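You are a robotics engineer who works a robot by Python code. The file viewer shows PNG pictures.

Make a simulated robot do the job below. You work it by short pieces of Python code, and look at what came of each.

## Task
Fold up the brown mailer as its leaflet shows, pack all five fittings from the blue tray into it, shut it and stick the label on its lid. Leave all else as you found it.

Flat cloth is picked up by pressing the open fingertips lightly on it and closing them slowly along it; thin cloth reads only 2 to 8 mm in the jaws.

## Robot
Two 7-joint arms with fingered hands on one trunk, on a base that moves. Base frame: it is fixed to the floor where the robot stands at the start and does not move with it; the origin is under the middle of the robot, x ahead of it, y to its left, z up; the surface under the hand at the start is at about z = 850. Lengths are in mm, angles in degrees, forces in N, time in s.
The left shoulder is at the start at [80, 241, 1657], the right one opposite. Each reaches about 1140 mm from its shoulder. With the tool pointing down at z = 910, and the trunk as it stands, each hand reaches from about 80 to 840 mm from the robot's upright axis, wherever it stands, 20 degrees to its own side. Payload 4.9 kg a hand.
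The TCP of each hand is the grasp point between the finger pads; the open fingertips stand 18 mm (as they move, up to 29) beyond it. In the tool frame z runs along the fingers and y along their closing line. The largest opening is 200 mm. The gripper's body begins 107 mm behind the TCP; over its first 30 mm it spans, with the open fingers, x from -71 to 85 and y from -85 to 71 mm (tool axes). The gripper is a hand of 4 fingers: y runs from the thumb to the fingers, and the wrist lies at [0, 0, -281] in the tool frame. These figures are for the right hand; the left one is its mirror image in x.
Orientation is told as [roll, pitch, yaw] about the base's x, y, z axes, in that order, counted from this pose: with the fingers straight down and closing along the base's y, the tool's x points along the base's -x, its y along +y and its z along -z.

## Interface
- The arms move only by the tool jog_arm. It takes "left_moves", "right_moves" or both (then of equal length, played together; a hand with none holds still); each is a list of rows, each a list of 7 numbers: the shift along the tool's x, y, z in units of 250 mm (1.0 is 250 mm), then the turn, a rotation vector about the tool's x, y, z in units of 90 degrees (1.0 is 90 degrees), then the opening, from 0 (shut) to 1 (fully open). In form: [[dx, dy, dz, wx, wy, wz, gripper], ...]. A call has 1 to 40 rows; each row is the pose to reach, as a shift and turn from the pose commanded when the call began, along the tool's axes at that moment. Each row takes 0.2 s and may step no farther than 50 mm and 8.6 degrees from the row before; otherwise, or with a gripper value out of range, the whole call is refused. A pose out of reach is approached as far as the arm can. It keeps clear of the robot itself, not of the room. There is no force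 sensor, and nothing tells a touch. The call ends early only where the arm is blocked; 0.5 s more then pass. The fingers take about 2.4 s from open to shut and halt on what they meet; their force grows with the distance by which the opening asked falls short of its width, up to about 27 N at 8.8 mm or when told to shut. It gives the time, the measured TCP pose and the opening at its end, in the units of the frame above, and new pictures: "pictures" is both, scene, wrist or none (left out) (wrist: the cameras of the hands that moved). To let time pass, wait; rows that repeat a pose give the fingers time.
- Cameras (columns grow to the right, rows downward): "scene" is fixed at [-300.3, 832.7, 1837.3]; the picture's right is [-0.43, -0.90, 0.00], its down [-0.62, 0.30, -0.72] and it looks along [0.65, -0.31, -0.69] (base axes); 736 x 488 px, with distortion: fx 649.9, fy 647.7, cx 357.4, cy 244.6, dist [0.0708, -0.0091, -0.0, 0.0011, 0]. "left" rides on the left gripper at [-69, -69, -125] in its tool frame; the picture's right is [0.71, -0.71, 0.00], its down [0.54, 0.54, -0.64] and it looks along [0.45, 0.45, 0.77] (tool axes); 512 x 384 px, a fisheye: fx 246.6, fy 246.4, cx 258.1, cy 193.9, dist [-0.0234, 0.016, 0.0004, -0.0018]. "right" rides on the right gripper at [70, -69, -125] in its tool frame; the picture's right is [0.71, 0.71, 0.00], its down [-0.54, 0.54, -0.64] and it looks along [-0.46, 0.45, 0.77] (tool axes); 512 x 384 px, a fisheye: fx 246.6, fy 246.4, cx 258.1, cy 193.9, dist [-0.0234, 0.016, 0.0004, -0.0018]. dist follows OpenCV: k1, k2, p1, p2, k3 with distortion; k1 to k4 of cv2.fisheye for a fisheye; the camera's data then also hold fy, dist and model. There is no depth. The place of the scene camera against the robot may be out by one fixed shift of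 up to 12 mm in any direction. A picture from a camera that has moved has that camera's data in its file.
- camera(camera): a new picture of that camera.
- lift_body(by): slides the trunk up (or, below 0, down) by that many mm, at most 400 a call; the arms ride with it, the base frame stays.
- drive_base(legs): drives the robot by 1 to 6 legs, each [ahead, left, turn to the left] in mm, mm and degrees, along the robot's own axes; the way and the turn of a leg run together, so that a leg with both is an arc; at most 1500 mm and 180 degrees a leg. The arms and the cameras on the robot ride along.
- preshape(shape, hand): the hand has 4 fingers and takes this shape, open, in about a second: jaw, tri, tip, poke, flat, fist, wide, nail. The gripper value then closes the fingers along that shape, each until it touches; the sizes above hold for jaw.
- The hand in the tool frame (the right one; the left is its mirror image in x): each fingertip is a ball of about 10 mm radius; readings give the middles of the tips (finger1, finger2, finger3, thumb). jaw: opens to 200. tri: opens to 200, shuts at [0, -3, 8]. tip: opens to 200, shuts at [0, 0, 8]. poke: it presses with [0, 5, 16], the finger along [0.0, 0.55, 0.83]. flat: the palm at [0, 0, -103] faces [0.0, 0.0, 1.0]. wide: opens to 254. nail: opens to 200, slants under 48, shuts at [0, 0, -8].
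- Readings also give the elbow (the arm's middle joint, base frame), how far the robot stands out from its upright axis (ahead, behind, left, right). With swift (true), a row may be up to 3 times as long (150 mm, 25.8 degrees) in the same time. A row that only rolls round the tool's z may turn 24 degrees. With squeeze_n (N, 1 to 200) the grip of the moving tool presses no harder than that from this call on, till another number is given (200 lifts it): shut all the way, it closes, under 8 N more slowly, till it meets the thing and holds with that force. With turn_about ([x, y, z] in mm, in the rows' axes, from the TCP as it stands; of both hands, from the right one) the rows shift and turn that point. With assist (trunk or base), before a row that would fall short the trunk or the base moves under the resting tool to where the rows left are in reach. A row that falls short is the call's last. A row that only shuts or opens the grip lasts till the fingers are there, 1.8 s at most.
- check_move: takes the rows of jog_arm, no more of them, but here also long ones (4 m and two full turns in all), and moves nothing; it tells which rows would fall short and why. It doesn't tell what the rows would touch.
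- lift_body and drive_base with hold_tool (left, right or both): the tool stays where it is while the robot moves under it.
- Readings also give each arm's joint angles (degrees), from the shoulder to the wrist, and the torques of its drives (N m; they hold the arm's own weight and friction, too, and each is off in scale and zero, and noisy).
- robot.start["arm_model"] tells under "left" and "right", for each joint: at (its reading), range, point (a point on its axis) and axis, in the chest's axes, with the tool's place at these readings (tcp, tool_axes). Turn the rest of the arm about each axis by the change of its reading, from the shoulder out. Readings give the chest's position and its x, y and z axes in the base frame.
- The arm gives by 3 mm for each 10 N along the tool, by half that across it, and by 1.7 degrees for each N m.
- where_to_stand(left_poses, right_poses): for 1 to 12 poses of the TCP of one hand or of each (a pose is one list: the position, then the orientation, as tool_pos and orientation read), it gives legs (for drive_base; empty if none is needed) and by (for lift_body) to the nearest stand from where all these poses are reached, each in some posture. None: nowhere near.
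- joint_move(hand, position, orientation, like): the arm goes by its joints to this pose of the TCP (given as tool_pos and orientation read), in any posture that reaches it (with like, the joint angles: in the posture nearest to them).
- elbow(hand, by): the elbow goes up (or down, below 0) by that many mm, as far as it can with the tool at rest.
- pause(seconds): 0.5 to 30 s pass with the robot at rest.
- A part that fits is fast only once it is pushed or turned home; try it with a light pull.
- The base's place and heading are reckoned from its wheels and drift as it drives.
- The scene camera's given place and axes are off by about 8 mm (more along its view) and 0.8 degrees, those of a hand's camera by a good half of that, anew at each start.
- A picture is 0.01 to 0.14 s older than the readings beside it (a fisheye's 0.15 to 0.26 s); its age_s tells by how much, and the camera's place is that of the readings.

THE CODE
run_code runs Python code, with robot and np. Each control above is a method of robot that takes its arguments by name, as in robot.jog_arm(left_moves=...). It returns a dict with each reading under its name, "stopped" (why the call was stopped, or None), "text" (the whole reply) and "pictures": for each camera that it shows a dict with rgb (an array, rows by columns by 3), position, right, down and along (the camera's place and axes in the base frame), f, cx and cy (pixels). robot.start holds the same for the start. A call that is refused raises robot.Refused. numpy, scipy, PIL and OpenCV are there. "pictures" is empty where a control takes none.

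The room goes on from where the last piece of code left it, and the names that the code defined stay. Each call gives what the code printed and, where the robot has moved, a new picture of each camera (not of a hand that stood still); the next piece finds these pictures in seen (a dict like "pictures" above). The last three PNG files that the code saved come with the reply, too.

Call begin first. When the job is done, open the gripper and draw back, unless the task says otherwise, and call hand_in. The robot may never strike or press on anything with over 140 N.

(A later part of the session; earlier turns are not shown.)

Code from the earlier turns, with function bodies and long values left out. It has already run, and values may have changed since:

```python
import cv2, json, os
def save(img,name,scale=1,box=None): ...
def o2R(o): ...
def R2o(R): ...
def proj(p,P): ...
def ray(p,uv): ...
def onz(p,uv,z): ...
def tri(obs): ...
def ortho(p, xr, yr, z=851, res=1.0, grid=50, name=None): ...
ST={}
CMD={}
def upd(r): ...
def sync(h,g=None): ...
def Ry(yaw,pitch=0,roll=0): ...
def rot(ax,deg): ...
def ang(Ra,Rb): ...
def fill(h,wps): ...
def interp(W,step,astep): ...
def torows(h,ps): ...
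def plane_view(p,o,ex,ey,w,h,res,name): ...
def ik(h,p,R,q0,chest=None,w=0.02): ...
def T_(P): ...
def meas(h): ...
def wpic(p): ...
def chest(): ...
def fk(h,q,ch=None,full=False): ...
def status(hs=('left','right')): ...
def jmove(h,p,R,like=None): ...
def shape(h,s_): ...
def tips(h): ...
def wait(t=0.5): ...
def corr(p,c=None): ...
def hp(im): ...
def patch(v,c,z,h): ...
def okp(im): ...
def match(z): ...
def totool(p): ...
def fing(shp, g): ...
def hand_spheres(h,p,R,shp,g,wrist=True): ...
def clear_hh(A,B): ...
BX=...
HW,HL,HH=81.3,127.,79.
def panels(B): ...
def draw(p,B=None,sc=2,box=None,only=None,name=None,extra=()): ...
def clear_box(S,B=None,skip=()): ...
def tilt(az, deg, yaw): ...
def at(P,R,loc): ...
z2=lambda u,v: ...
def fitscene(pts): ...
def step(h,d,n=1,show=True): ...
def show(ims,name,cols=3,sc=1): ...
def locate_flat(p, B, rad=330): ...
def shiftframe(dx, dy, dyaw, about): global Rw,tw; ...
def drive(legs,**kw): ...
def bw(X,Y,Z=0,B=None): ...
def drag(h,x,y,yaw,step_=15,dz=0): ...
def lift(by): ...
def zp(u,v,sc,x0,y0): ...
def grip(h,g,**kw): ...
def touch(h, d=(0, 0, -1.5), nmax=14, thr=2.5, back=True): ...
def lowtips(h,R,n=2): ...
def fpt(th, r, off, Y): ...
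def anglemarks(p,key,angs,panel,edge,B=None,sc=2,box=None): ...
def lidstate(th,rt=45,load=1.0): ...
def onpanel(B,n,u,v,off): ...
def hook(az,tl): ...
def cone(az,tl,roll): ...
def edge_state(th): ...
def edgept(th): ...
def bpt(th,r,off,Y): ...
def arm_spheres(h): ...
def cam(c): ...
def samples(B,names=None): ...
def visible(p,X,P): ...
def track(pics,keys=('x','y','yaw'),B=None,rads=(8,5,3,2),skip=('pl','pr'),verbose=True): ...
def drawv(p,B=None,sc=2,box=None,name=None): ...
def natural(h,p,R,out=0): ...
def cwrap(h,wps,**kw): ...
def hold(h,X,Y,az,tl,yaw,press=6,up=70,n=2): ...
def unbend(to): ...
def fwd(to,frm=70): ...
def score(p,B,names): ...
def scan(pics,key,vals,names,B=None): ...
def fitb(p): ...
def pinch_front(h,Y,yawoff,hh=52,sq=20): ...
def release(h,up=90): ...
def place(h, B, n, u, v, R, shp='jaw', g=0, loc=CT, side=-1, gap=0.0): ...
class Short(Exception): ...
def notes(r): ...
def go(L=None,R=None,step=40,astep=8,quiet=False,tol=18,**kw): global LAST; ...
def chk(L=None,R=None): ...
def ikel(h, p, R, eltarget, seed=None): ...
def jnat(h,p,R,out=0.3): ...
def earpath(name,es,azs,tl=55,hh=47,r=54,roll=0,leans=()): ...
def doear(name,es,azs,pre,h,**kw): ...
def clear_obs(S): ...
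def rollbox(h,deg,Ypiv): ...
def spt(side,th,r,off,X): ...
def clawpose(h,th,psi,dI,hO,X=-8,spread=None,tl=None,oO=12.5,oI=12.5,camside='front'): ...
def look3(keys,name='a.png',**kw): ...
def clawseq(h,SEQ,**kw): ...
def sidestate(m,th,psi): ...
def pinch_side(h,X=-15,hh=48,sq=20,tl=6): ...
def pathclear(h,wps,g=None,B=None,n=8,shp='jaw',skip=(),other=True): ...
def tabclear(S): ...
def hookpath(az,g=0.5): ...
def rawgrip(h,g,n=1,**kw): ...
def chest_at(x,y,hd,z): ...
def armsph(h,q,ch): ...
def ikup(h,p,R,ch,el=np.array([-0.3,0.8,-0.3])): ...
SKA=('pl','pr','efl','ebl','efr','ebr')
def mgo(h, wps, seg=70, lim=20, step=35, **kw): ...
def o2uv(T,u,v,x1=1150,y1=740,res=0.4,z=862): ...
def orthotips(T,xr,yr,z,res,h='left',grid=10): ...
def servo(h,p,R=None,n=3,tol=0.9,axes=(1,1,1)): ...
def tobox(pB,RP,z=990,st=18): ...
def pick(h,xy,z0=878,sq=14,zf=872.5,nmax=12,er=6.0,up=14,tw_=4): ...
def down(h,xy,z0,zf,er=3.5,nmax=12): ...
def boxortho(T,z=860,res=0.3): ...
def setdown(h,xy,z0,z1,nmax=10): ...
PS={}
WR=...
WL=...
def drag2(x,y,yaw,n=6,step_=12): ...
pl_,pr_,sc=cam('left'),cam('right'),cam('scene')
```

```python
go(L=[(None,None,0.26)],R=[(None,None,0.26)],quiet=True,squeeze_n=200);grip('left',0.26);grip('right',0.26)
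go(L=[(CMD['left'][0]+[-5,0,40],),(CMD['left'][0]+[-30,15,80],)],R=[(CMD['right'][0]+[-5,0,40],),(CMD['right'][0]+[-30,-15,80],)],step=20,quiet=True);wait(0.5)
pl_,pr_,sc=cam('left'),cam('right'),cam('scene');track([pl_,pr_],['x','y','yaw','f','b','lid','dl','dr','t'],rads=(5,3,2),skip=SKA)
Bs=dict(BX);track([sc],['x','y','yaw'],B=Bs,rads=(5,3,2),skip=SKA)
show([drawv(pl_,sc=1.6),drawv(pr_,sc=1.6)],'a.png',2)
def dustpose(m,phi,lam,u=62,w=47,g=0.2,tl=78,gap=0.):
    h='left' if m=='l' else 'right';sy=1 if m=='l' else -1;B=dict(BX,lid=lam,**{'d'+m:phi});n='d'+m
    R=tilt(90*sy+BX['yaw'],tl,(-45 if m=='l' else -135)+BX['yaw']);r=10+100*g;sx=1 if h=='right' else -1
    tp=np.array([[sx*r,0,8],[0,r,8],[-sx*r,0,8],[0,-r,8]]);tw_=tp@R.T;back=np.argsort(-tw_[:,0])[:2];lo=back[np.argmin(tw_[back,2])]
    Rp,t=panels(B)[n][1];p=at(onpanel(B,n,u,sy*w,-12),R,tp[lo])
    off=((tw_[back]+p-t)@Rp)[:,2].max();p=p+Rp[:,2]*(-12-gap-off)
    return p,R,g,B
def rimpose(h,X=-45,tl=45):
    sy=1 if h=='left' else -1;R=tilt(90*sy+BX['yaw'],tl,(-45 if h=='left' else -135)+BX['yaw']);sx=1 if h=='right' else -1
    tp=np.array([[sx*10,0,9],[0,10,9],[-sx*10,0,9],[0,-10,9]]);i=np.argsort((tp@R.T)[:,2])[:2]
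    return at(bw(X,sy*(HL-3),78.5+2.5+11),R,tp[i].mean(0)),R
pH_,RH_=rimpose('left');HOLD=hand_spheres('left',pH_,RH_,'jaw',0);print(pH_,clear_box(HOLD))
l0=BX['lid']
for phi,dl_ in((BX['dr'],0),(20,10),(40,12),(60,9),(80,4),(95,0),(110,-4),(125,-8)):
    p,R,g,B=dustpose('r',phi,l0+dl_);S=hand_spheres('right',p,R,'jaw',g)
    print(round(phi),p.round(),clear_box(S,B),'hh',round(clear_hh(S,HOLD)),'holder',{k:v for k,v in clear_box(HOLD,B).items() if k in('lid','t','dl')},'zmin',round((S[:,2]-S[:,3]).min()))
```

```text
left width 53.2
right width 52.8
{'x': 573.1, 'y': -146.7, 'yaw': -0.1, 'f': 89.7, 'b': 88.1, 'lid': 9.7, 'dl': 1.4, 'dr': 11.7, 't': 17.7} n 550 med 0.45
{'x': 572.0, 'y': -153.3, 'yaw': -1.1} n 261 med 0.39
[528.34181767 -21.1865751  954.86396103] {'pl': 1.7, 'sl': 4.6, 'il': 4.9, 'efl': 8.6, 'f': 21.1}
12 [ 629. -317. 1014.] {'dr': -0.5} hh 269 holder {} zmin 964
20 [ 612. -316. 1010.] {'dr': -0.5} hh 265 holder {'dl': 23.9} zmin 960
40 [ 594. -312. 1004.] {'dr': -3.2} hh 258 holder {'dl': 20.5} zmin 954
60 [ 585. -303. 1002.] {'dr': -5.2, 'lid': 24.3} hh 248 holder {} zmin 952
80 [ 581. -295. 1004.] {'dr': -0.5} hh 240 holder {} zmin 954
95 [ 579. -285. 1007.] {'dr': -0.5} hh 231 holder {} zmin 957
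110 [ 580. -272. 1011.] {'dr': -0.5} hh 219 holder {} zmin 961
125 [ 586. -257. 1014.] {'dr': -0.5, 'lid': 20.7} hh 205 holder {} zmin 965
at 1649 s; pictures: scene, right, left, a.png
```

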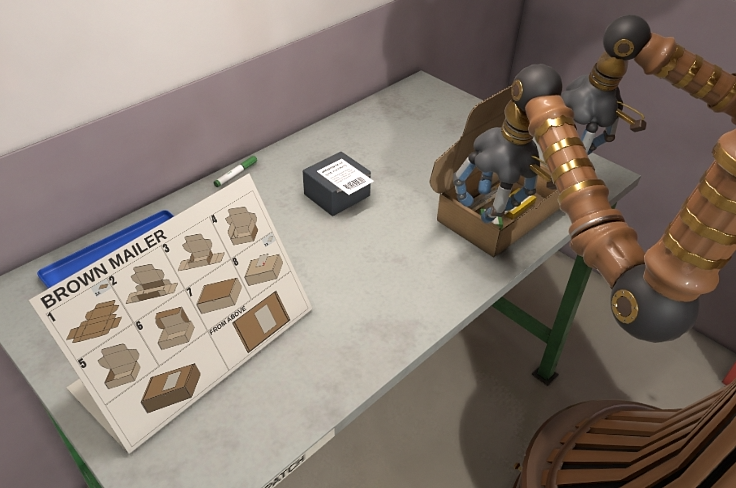

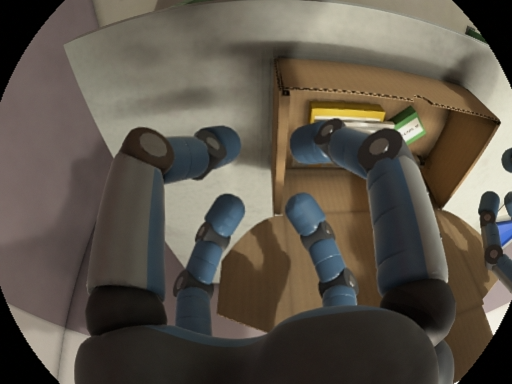

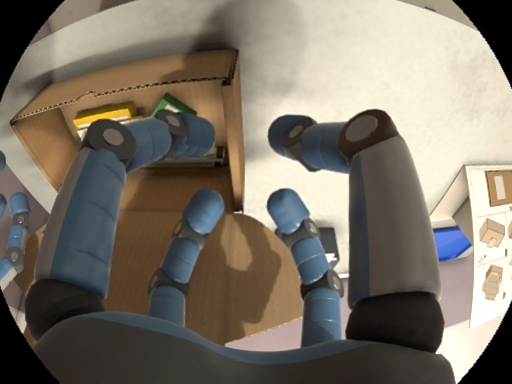

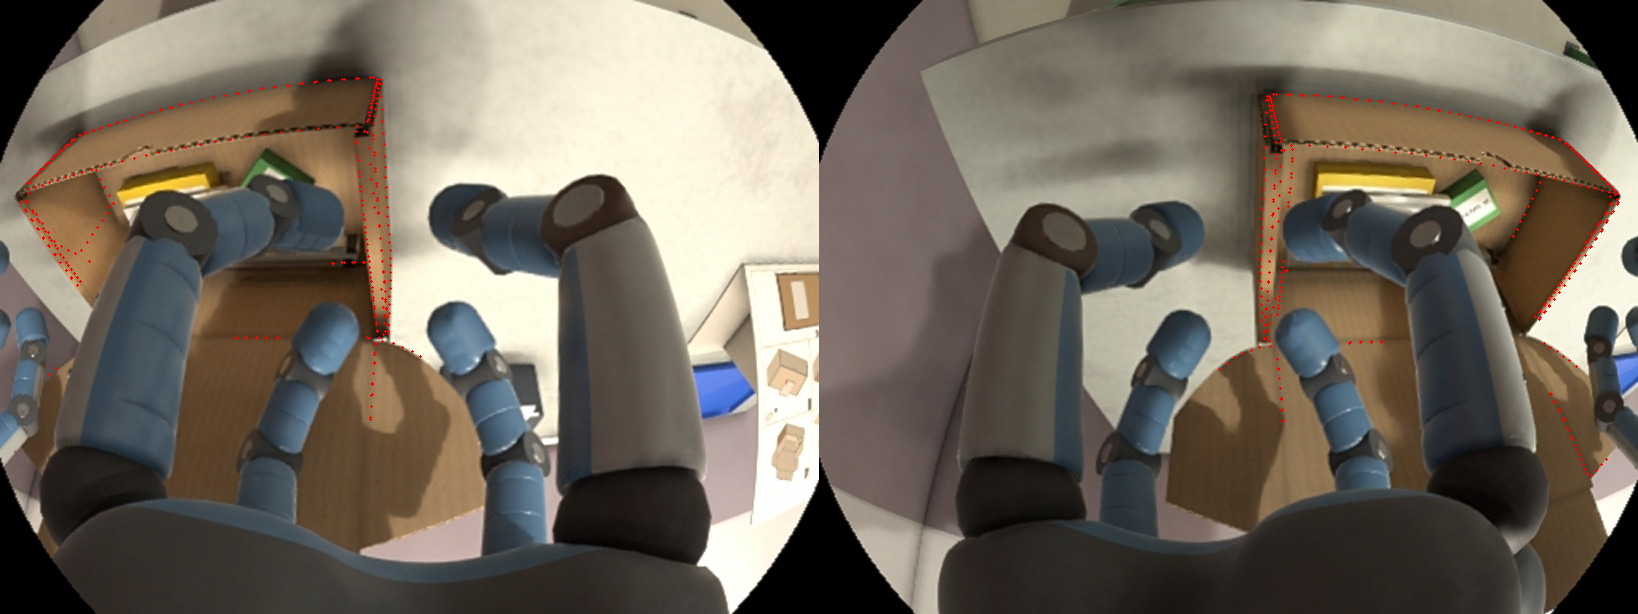

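```python
BX.update(y=-149.3,x=574.2)
shiftframe(-3.5,-4.5,-0.6,(574,-149));BX.update(x=BX['x']-3.5,y=BX['y']-4.5,yaw=BX['yaw']-0.6)
pH_,RH_=rimpose('left')
WL=[(np.array([515,30,1010.]),tilt(110,20,-100),0.0),(pH_+[-10,25,45],RH_,0.0),(pH_+[0,0,12],RH_,0.0)]
p,R,g,B=dustpose('r',BX['dr'],BX['lid'],gap=8)
WR=[(np.array([520,-380,1020.]),tilt(-110,25,-80),0.2),(np.array([560,-420,1020.]),tilt(-90,60,-125),0.2),(p+[0,-75,0],R,0.2)]
pathclear('left',WL);pathclear('right',WR+[(p,R,0.2)])
WD_=[dustpose('r',phi,l0+d)[:3] for phi,d in((20,10),(60,9),(95,0),(125,-8))]
okl=chk(L=WL);okr=chk(R=WR+[(p,R,0.2)]+WD_)
if okl and okr:
    mgo('left',WL[:2],step=25);grip('left',0.0);mgo('left',WL[2:],step=15)
    mgo('right',WR,step=25);grip('right',0.2);wait(0.5)
    pl_,pr_,sc=cam('left'),cam('right'),cam('scene');track([pl_,pr_,sc],['x','y','yaw','f','b','lid','dl','dr','t'],rads=(5,3,2),skip=SKA)
    show([drawv(pl_,sc=1.6),drawv(pr_,sc=1.6)],'a.png',2);print(tips('left'))
```

```text
[ 515.   30. 1010.] {} other 139 zmin 972 obs 246
[ 517.   -3. 1000.] {} other 208 zmin 979 obs 244
[527. -28. 967.] {'pl': 13.7, 'sl': 16.4, 'il': 16.5, 'efl': 20.6} other 193 zmin 946 obs 228
[ 520. -380. 1020.] {} other 144 zmin 973 obs 385
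[ 560. -420. 1020.] {} other 244 zmin 982 obs 482
[ 633. -401. 1015.] {} other 301 zmin 965 obs 449
[ 633. -326. 1015.] {'dr': 2.4} other 227 zmin 965 obs 383
every row is in reach
every row is in reach
left pos [517.4  -2.9 999.8] ori [-35.5 -29.6 -35.8] w 0.0 err [ 0.1 -0.  -0.1] aerr 0.5 J [ -53   -4   62  104   50 -106   48] elb [ 109.  127. 1151.]
min clearance 243
left width 0.0
left pos [527.5 -28.4 967.8] ori [-35.5 -29.7 -35.9] w 0.0 err [ 0.2 -0.5  0.9] aerr 0.4 J [ -53   -3   60   99   48 -101   46] elb [ 116.  121. 1152.]
min clearance 228
NOTE {'right hand out of reach, approached as far as the arm can': 'row 1 (row 1: joint 1 at its end (1 is at the shoulder); short by 13.0 mm and 4.0 degrees)'}
right pos [ 601.8 -408.1 1014.4] ori [ -61.5   45.2 -158.9] w 39.2 err [0. 0. 0.] aerr 0.0 J [-106  -38   94   68  110  -86   27] elb [ 208. -639. 1248.]
Traceback (most recent call last):
  File "code189", line 12, in <module>
    mgo('right',WR,step=25);grip('right',0.2);wait(0.5)
    ~~~^^^^^^^^^^^^^^^^^^^^
  File "code128", line 10, in mgo
    cwrap(h,[(p0+(p1-p0)*t,R0@Ro.from_rotvec(rv*t).as_matrix(),g1)],quiet=True,step=step,**kw)
    ~~~~~^^^^^^^^^^^^^^^^^^^^^^^^^^^^^^^^^^^^^^^^^^^^^^^^^^^^^^^^^^^^^^^^^^^^^^^^^^^^^^^^^^^^^
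  File "code61", line 2, in cwrap
    def cwrap(h,wps,**kw): return go(**{h[0].upper():wps},**kw)
                                  ~~^^^^^^^^^^^^^^^^^^^^^^^^^^^
  File "code68", line 20, in go
    status(hs);raise Short(str(r['stopped']))
               ^^^^^^^^^^^^^^^^^^^^^^^^^^^^^^
Short: None
at 1665 s; pictures: scene, right, left
```

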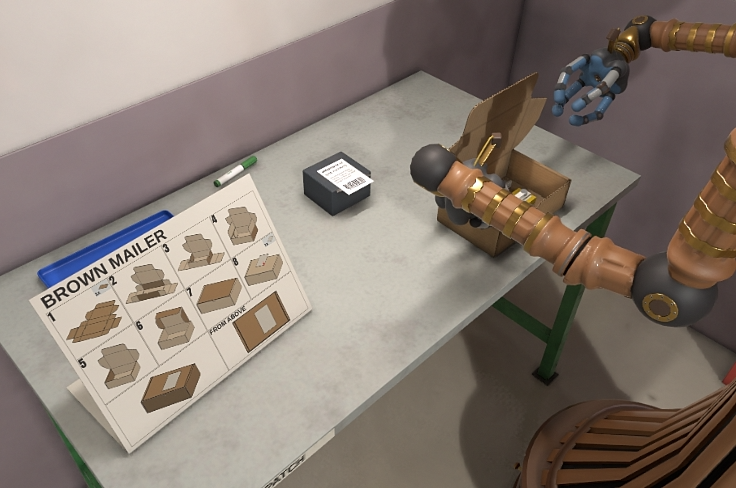

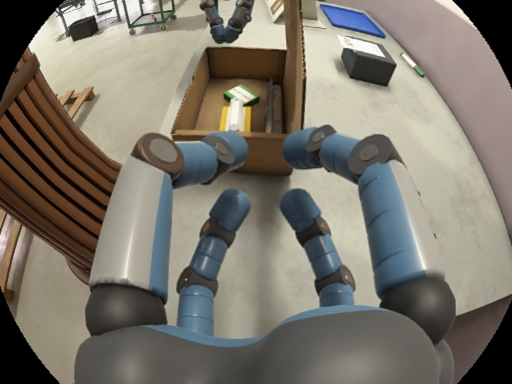

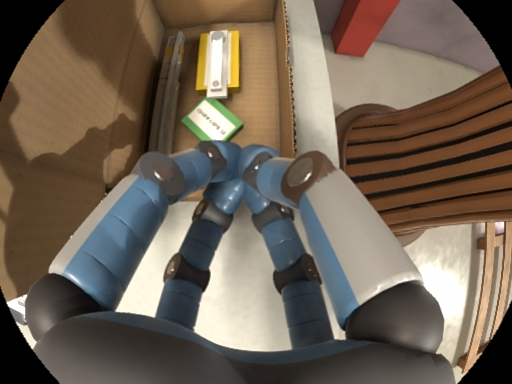

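```python
def elb(h,by):
    r=upd(robot.elbow(hand=h,by=by));print(r['stopped'],notes(r));status([h])
elb('right',-70)
WR=[(p+[0,-75,0],R,0.2)]
if chk(R=WR+[(p,R,0.2)]+WD_):
    mgo('right',WR,step=25);grip('right',0.2);wait(0.5)
    pl_,pr_,sc=cam('left'),cam('right'),cam('scene');track([pl_,pr_,sc],['x','y','yaw','f','b','lid','dl','dr','t'],rads=(5,3,2),skip=SKA)
    show([drawv(pl_,sc=1.6),drawv(pr_,sc=1.6)],'a.png',2);print(tips('left'))
```

```text
None {'right hand out of reach, approached as far as the arm can': 'row 1'}
right pos [ 602.2 -408.3 1014.2] ori [ -61.5   45.2 -159. ] w 39.2 err [ 0.4 -0.1 -0.2] aerr 0.1 J [-106  -38   94   68  110  -86   27] elb [ 208. -639. 1248.]
right hand would fall short: row 1, 2, 3 (row 1: joint 1 at its end (1 is at the shoulder); short by 31.0 mm and 8.0 degrees; another posture of the arm reaches the last pose; with assist the robot looks for a place from which the rows are in reach)
at 1665 s; pictures: scene
```

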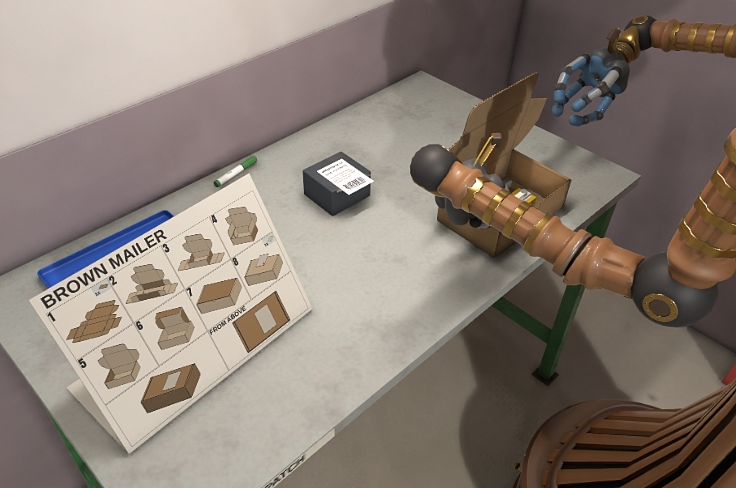

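```python
def jsim(h,q0,q1,g=None,n=24):
    o='left' if h=='right' else 'right';O=arm_spheres(o);ch=chest();g=CMD[h][2] if g is None else g
    best={};mo=tb=pil=ob=1e9;PP=[]
    for t in np.linspace(0,1,n+1):
        q=np.array(q0)+(np.array(q1)-np.array(q0))*t;p,R=fk(h,q,ch);S=np.vstack([hand_spheres(h,p,R,'jaw',g),armsph(h,q,ch)]);PP.append(p)
        for nme,(poly,_) in panels(BX).items():
            pts=np.vstack([poly,poly.mean(0)]);best['box']=min(best.get('box',1e9),(np.linalg.norm(S[:,None,:3]-pts[None],axis=2)-S[:,None,3]).min())
        mo=min(mo,clear_hh(S,O));tb=min(tb,tabclear(S));ob=min(ob,min(clear_obs(S).values()))
        d=np.c_[np.maximum(0,np.maximum(S[:,0]-60,-120-S[:,0])),np.maximum(0,S[:,1]+890)];pil=min(pil,(np.linalg.norm(d,axis=1)-S[:,3]).min())
    PP=np.array(PP);print('box',round(best['box']),'other',round(mo),'table',tb,'obs',ob,'pillar',round(pil),'tcp range',PP.min(0).round(),PP.max(0).round())
    return min(best['box'],mo,tb,ob,pil)
for pp,RR in(((500,-470,1080),tilt(-90,45,-125)),((470,-500,1100),tilt(-90,30,-125)),((520,-520,1100),tilt(-90,50,-130))):
    qa,e=ik('right',np.array(pp,float),RR,[-85,-30,88,90,80,-95,35]);qb,e2=ik('right',np.array(pp,float),RR,[60,25,-45,90,70,-100,35])
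    print(pp,qa,e,qb,e2);jsim('right',qa,qb)
```

```text
(500, -470, 1080) [-80.3 -33.8  89.5 104.6  80.3 -99.   42.8] 0.0 [  96.1   20.4  -75.7  104.6   68.9 -113.    38.8] 0.0
box 19 other 177 table 122.3 obs 401 pillar 178 tcp range [ 393. -470. 1007.] [ 566. -227. 1137.]
(470, -500, 1100) [ -76.6  -37.9   85.8  116.4   70.6 -102.4   50. ] 0.0 [ 103.5   27.1  -86.8  116.4   62.9 -113.    45.2] 0.0
box 14 other 171 table 149.3 obs 420 pillar 154 tcp range [ 374. -500. 1029.] [ 572. -226. 1186.]
(520, -520, 1100) [ -86.   -37.9   97.    95.7   88.7 -100.2   43.1] 0.0 [  88.    26.3  -66.    95.7   77.4 -113.    41.4] 0.0
box 12 other 185 table 95.5 obs 399 pillar 154 tcp range [ 383. -520.  995.] [ 587. -236. 1147.]
at 1665 s; pictures: none, as the robot has not moved
```

```python
RR=tilt(-90,45,-125)
mgo('right',[(np.array([520,-450,1060.]),RR)],step=25)
cwrap('left',[(CMD['left'][0]+[-15,40,35],)],quiet=True)
lift(270);status()
p_,R_=meas('right');qa=np.array(ST['right_joint angles']);qb,e=ik('right',p_,R_,[70,25,-55,100,65,-105,40]);print(qa,qb,e)
c_=jsim('right',qa,qb)
if c_>60:
    jmove('right',p_,R_,qb);wait(0.5)
    sc=cam('scene');Bs=dict(BX);track([sc],['x','y','yaw'],B=Bs,rads=(5,3,2),skip=SKA)
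```

```text
right pos [ 519.7 -450.2 1060.3] ori [ -29.9   35.7 -134.9] w 39.2 err [-0.3 -0.2  0.3] aerr 0.3 J [-85 -46  79 103  89 -82  44] elb [ 104. -704. 1286.]
min clearance 507
left pos [ 510.8   12.  1221.8] ori [-35.3 -29.7 -36. ] w 0.0 err [0. 0. 0.] aerr 0.0 J [ -55   -5   66  104   51 -106   46] elb [ 102.  136. 1374.]
right pos [ 518.1 -450.  1284. ] ori [ -30.1   35.7 -134.9] w 39.2 err [0. 0. 0.] aerr 0.0 J [-85 -46  79 103  90 -82  44] elb [ 103. -705. 1510.]
[-85.  -46.3  78.6 102.6  89.7 -81.7  43.9] [  88.8   16.6  -69.   101.7   64.2 -113.    36.8] 0.0
box 119 other 142 table 293.6 obs 490 pillar 112 tcp range [ 331. -451. 1181.] [ 558. -161. 1321.]
right pos [ 518.5 -450.7 1283.7] ori [ -30.    35.8 -135. ] w 39.2 err [ 0.4 -0.8 -0.3] aerr 0.2 J [  89   15  -67  103   63 -115   36] elb [ 131. -515. 1395.]
{'x': 570.7, 'y': -154.7, 'yaw': -1.6} n 451 med 0.44
at 1684 s; pictures: scene, right, left
```

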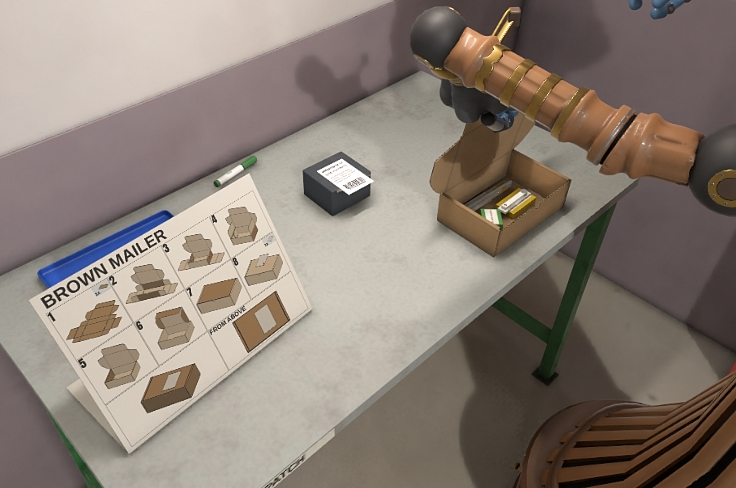

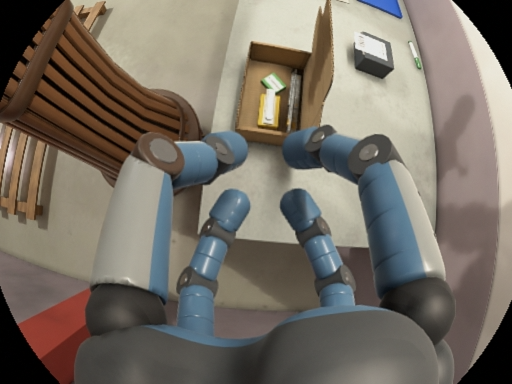

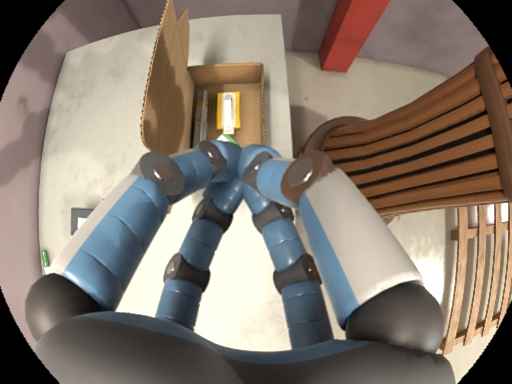

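```python
p_,R_=meas('left');qa=np.array(ST['left_joint angles']);qb,e=ik('left',p_,R_,[50,8,-35,104,48,-108,46]);print(qa,qb,e)
if jsim('left',qa,qb)>60: jmove('left',p_,R_,qb)
lift(-223);status();print(chest()[0])
pH_,RH_=rimpose('left')
WL=[(pH_+[0,0,12],RH_,0.0)]
p,R,g,B=dustpose('r',BX['dr'],BX['lid'],gap=8)
WR=[(np.array([570,-425,1030.]),tilt(-90,65,-130),0.2),(p+[0,-75,0],R,0.2)]
pathclear('left',WL);pathclear('right',WR)
if chk(L=WL) and chk(R=WR+[(p,R,0.2)]+WD_):
    mgo('left',WL,step=15);mgo('right',WR,step=25);grip('right',0.2);wait(0.5)
    pl_,pr_,sc=cam('left'),cam('right'),cam('scene');track([pl_,pr_,sc],['x','y','yaw','f','b','lid','dl','dr','t'],rads=(5,3,2),skip=SKA)
    show([drawv(pl_,sc=1.6),drawv(pr_,sc=1.6)],'a.png',2);print(tips('left'))
```

```text
[ -54.6   -5.3   65.5  104.5   51.2 -106.2   46.4] [  50.3   -1.7  -34.2  103.8   45.2 -111.1   42.1] 0.0
box 109 other 332 table 344.2 obs 356 pillar 909 tcp range [ 4.960e+02 -1.000e+00  1.215e+03] [ 513.   14. 1224.]
left pos [ 513.1   12.9 1223.5] ori [-35.4 -29.7 -35.7] w 0.0 err [ 0.3 -0.3 -0.4] aerr 0.2 J [  41   -2  -24  105   46 -111   42] elb [ 118.   95. 1374.]
left pos [ 513.2   13.5 1000. ] ori [-35.4 -29.7 -35.7] w 0.0 err [0. 0. 0.] aerr 0.0 J [  39   -2  -23  104   46 -111   42] elb [ 115.   98. 1152.]
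right pos [ 518.4 -450.7 1061.8] ori [ -30.    35.8 -134.9] w 39.2 err [0. 0. 0.] aerr 0.0 J [  89   15  -67  102   63 -115   36] elb [ 131. -515. 1173.]
[  13.22530919 -147.11371592 1601.6       ]
[527. -28. 967.] {'pl': 13.7, 'sl': 16.4, 'il': 16.5, 'efl': 20.6} other 383 zmin 946 obs 228
[ 570. -425. 1030.] {} other 396 zmin 990 obs 498
[ 633. -401. 1015.] {} other 383 zmin 965 obs 449
every row is in reach
every row is in reach
left pos [527.1 -28.3 964.7] ori [-35.4 -29.7 -35.7] w 0.0 err [-0.2 -0.5 -2.2] aerr 0.4 J [  36   -2  -26   99   45 -103   42] elb [ 118.   96. 1155.]
min clearance 228
right pos [ 631.4 -400.5 1013.8] ori [ -73.6   43.4 -169.1] w 39.2 err [-1.1  0.6 -1.4] aerr 0.4 J [ 57  30 -55  54 100 -98  27] elb [ 250. -570. 1225.]
min clearance 449
right width 39.2
{'x': 571.2, 'y': -156.2, 'yaw': -0.3, 'f': 86.5, 'b': 91.5, 'lid': 5.0, 'dl': 2.2, 'dr': 7.6, 't': 6.0} n 705 med 0.43
[[534.7 -39.5 963.9]
 [532.4 -30.3 954.4]
 [520.2 -30.5 952.2]
 [520.9 -38.5 962.6]]
at 1698 s; pictures: scene, right, left, a.png
```

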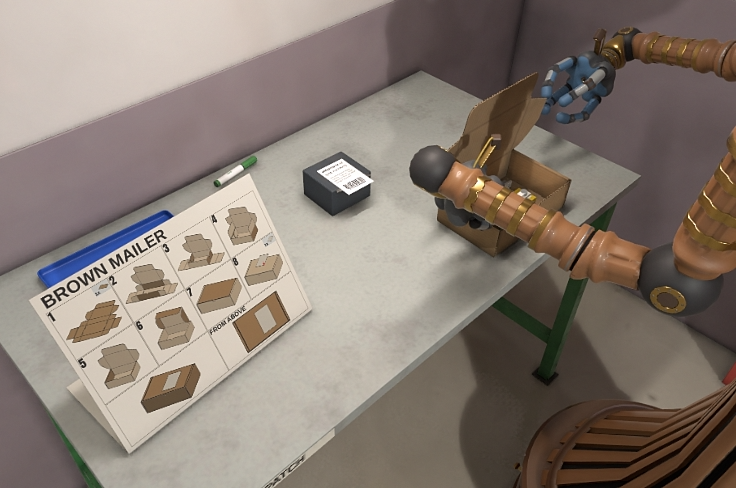

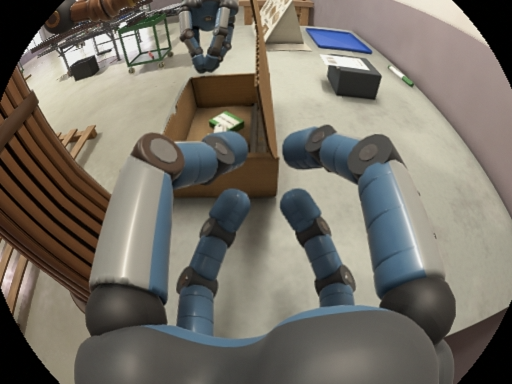

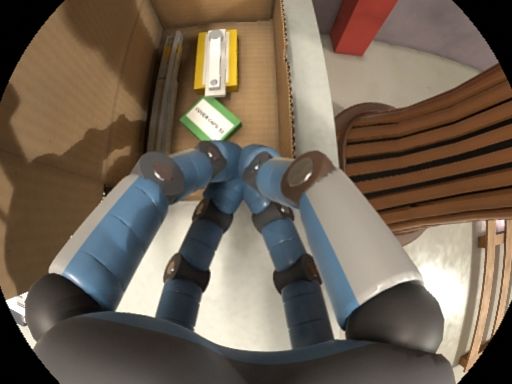

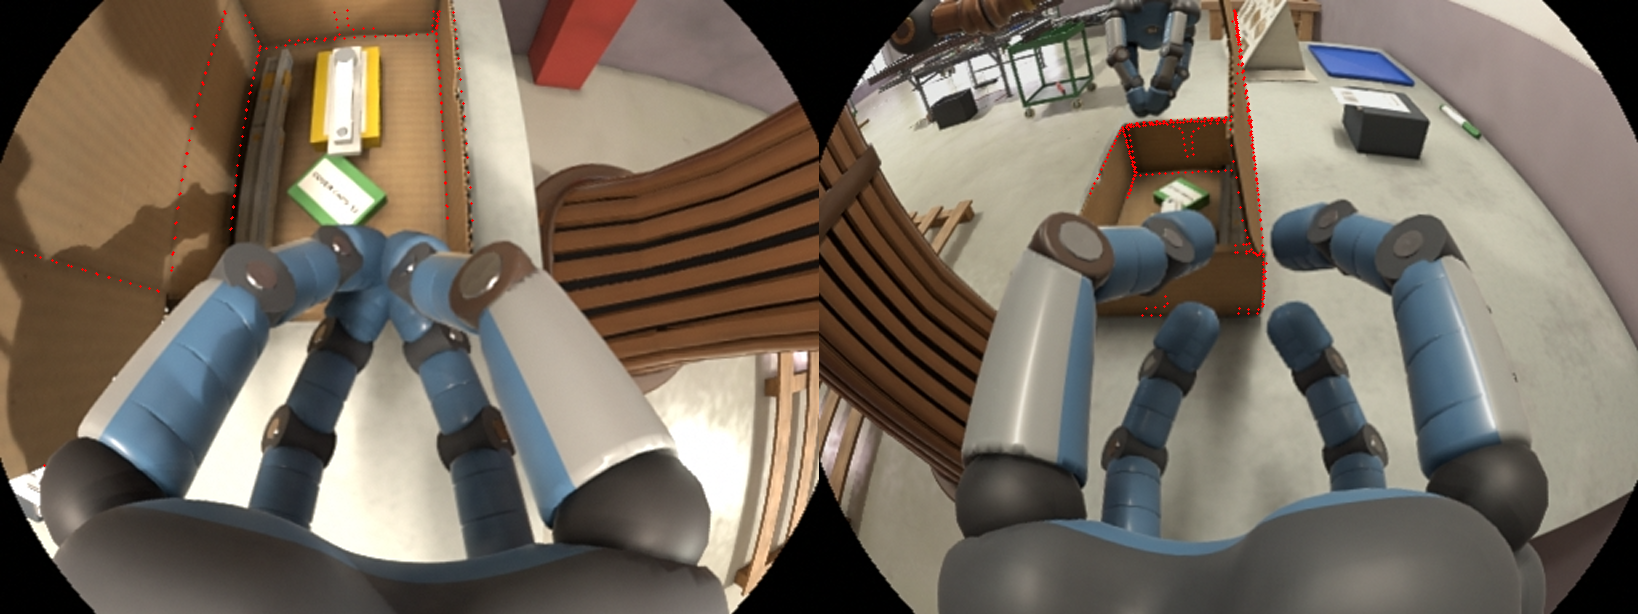

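```python
def rimpress(h,press=6):
    sy=1 if h=='left' else -1;t=tips(h);lo=t[np.argsort(t[:,2])[:2]].mean(0);dy=bw(lo[0]-BX['x'],sy*(HL-4),0)[1]-lo[1]
    step(h,[0,dy,-4],1,False);touch(h,nmax=12);step(h,[0,0,-press/2],2,False);status([h]);print(tips(h))
rimpress('left',5)
l0=BX['lid'];p,R,g,B=dustpose('r',BX['dr'],l0,gap=8)
cwrap('right',[(p+[0,-35,0],R),(p,R)],step=10);wait(0.5)
pl_,pr_,sc=cam('left'),cam('right'),cam('scene');track([pl_,pr_,sc],['x','y','yaw','lid','dr'],rads=(3,2),skip=SKA)
show([drawv(pl_,sc=1.6),drawv(pr_,sc=1.6)],'a.png',2)
```

```text
left touch after 8 err [-0.4 -1.   2.7] tipz [952.2 943.3 941.8 951.4]
left pos [525.8 -30.3 952.3] ori [-35.5 -29.8 -36.3] w 0.0 err [-1.5  0.1  6.4] aerr 0.5 J [  36   -2  -25   97   45 -102   41] elb [ 122.   95. 1149.]
[[533.3 -41.5 950.8]
 [531.6 -32.  941.9]
 [519.3 -31.9 940.7]
 [520.1 -40.2 950.1]]
right pos [ 632.8 -325.9 1014.9] ori [ -73.6   43.5 -168.6] w 39.2 err [-1.9  1.3 -0.6] aerr 0.4 J [ 56  26 -57  61  99 -93  31] elb [ 238. -541. 1205.]
{'x': 572.3, 'y': -156.2, 'yaw': -0.2, 'lid': 4.6, 'dr': 8.9} n 637 med 0.4
at 1707 s; pictures: scene, right, left, a.png
```

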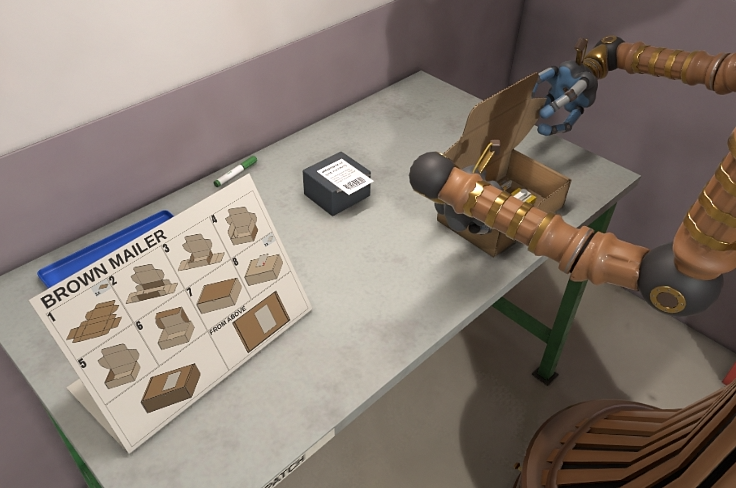

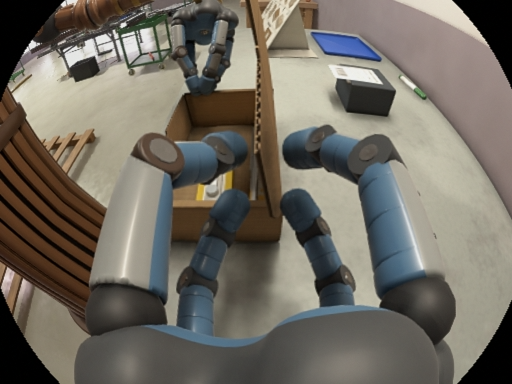

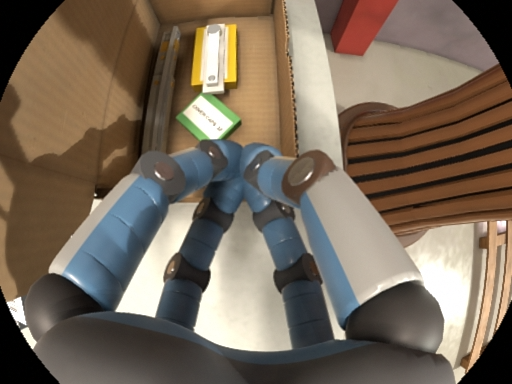

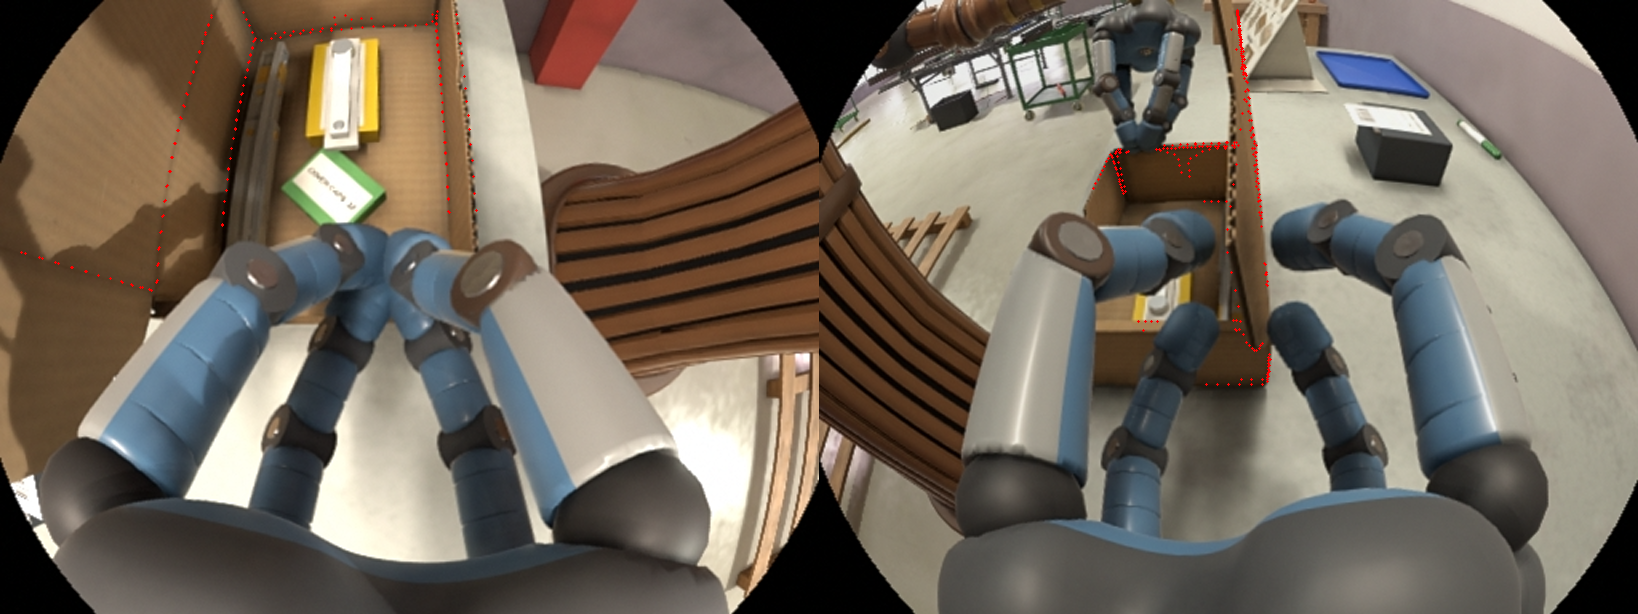

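```python
def fit2(pics,k1,v1,k2,v2,names):
    best=None
    for a in v1:
        for b in v2:
            s_=sum(score(p_,dict(BX,**{k1:a,k2:b}),names) for p_ in pics)
            if best is None or s_>best[0]: best=(s_,a,b)
    BX[k1],BX[k2]=float(best[1]),float(best[2]);return best
def lookflap(key,v2,v1=None,name='a.png',extra=()):
    pics=[cam('left'),cam('right'),cam('scene')]
    print(fit2(pics,'lid',np.arange(BX['lid']-12,BX['lid']+13,3.) if v1 is None else v1,key,v2,['lid',key,'dl','dr']))
    track(pics,['x','y','yaw','lid',key]+list(extra),rads=(4,3,2),skip=SKA)
    show([drawv(pics[0],sc=1.2),drawv(pics[1],sc=1.2),cv2.resize(drawv(pics[2],sc=4,box=(390,50,630,260)),(527,461))[:,:527].repeat(1,1)][:2]+[cv2.resize(drawv(pics[2],sc=4,box=(380,55,640,250)),(614,461))],name,3);return pics
W=[dustpose('r',phi,l0+d)[:3] for phi,d in((12,2),(22,8),(35,11),(48,11))]
cwrap('right',W,step=5);wait(0.5)
BX['lid']=l0+10;_=lookflap('dr',np.arange(20,75,5.))
```

```text
right pos [ 585.7 -319.3 1003.6] ori [ -73.2   43.8 -168.6] w 40.6 err [ 0.4 -1.3  0.2] aerr 0.2 J [ 66  18 -61  69  93 -96  32] elb [ 188. -518. 1184.]
(np.float64(0.28814912390000236), np.float64(14.976067517068564), np.float64(55.0))
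{'x': 569.9, 'y': -155.8, 'yaw': -1.6, 'lid': 13.1, 'dr': 46.9} n 618 med 0.49
at 1710 s; pictures: scene, right, a.png
```

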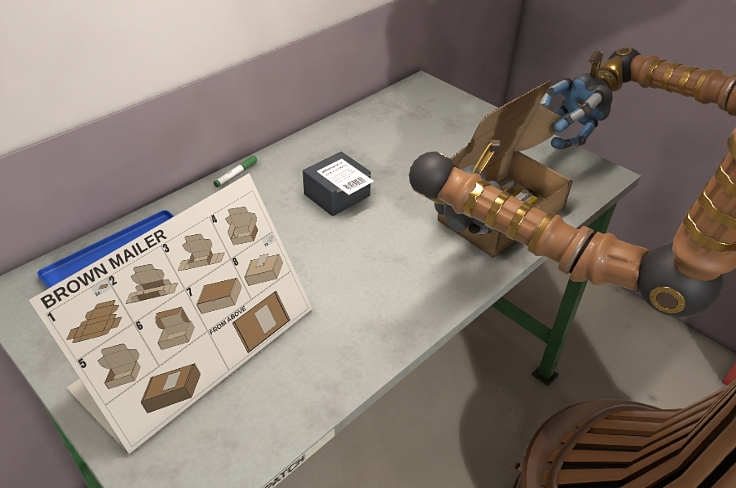

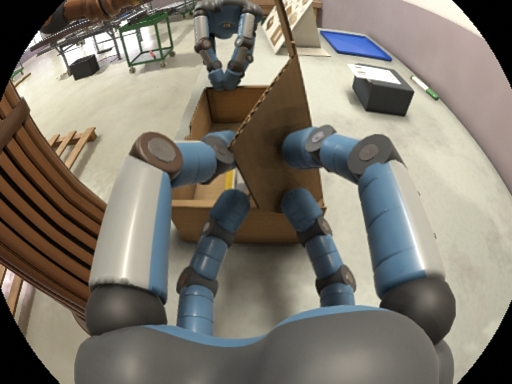

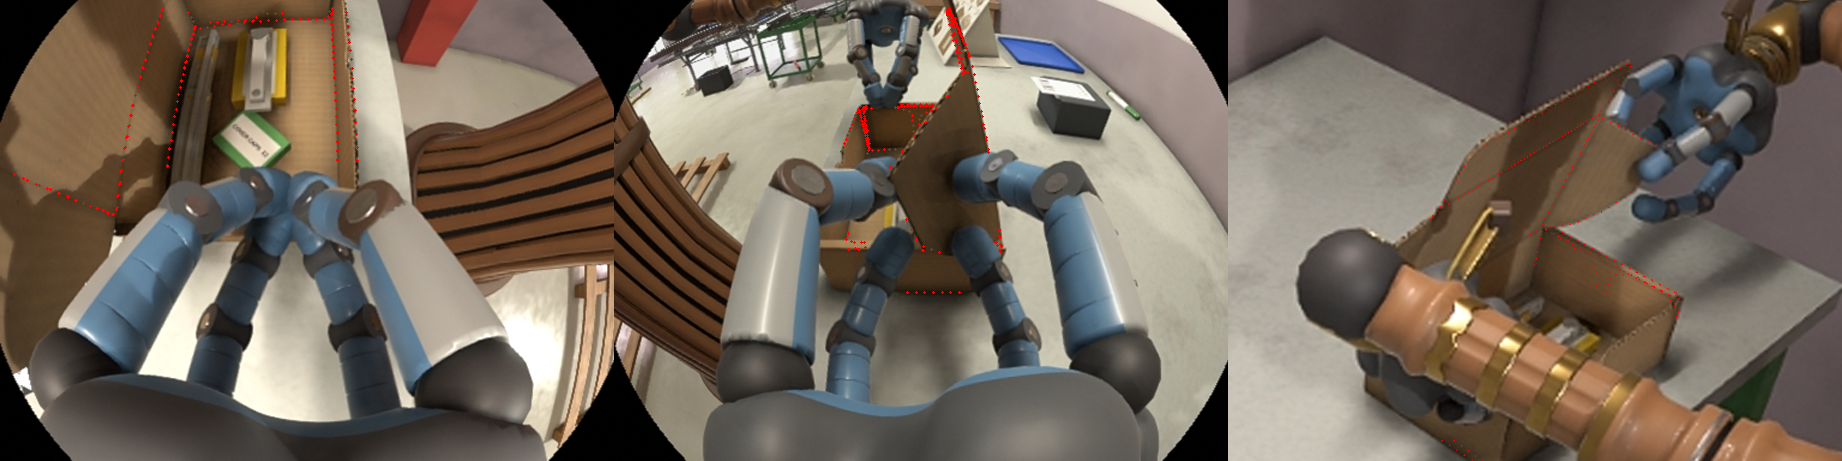

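```python
step('left',[0,0,-2],1,False)
W=[dustpose('r',phi,lam)[:3] for phi,lam in((60,12),(75,10),(90,8))]
cwrap('right',W,step=5);wait(0.5)
BX['lid']=9;_=lookflap('dr',np.arange(70,111,5.))
```

```text
right pos [ 569.1 -307.2 1007.2] ori [ -73.2   44.8 -171.9] w 40.4 err [ 1.7 -9.1  1.4] aerr 2.4 J [ 72  12 -61  76  87 -97  34] elb [ 160. -481. 1166.]
(np.float64(0.2701809774716439), np.float64(12.0), np.float64(70.0))
{'x': 566.8, 'y': -154.5, 'yaw': -2.0, 'lid': 10.8, 'dr': 61.9} n 609 med 0.78
at 1713 s; pictures: scene, right, a.png
```

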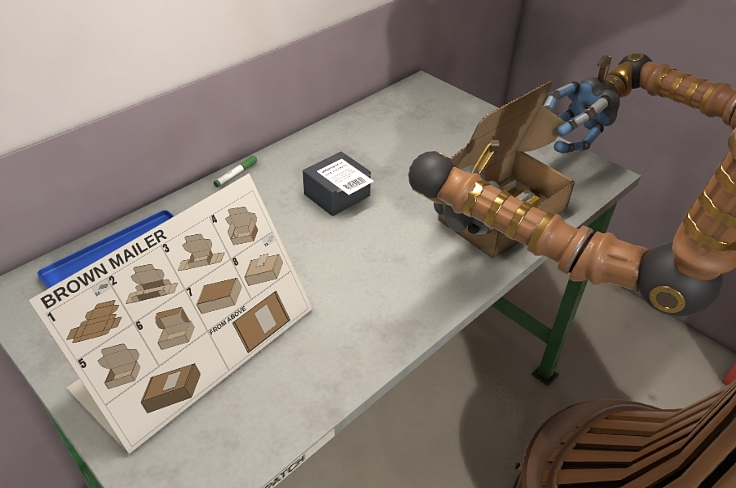

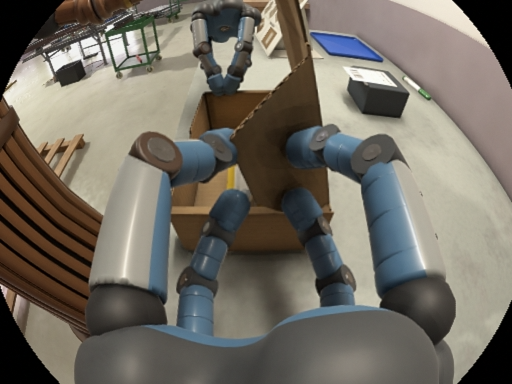

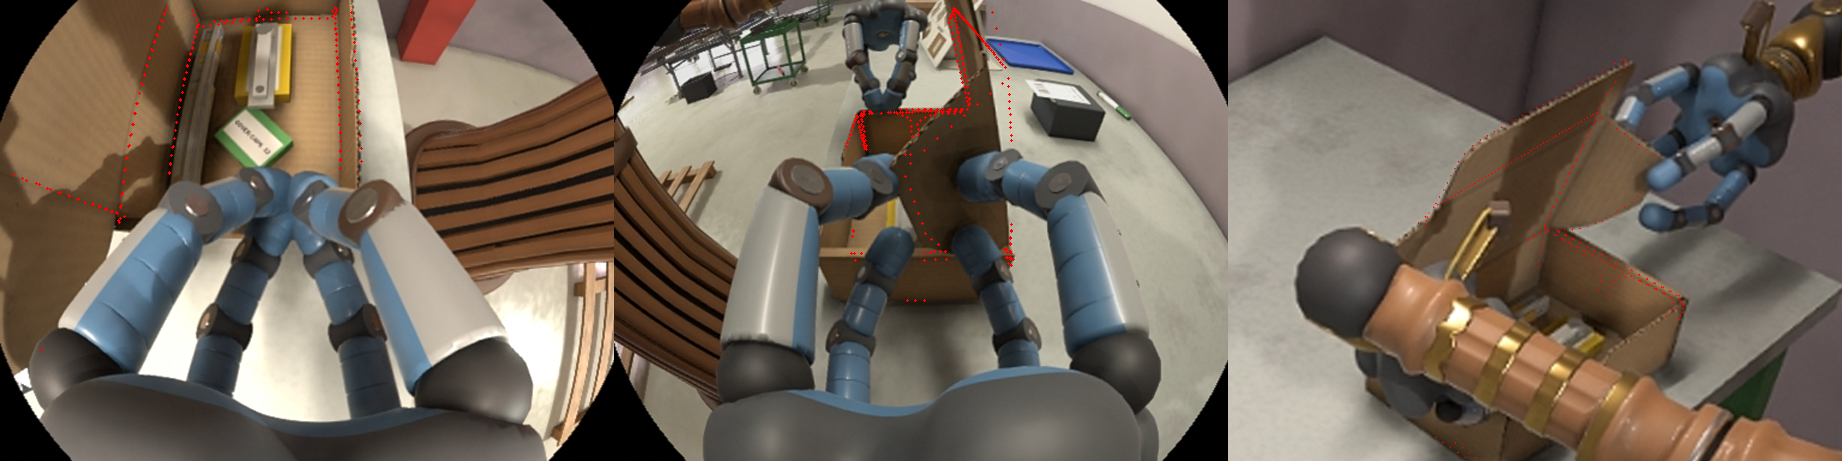

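```python
Tj=cam('right');Sj=cam('scene')
cwrap('right',[(CMD['right'][0]+[3,-10,0],),(CMD['right'][0]+[10,-20,-2],)],step=4);wait(0.5);status(['left'])
Tk=cam('right');Sk=cam('scene')
show([Tj['rgb'][150:280,230:390],Tk['rgb'][150:280,230:390]],'a.png',2,5.5)
show([Sj['rgb'][120:200,485:585],Sk['rgb'][120:200,485:585]],'b.png',2,9)
```

```text
right pos [ 577.9 -318.7 1003.5] ori [ -73.1   44.3 -170.4] w 38.5 err [ 0.5 -0.7 -0.3] aerr 0.9 J [ 69  15 -60  72  90 -97  33] elb [ 176. -503. 1173.]
left pos [526.9 -28.4 951.7] ori [-35.4 -29.8 -36.3] w 0.0 err [-0.4  2.1  7.8] aerr 0.4 J [  36   -1  -25   97   44 -102   41] elb [ 121.   94. 1152.]
at 1716 s; pictures: scene, right, a.png, b.png
```

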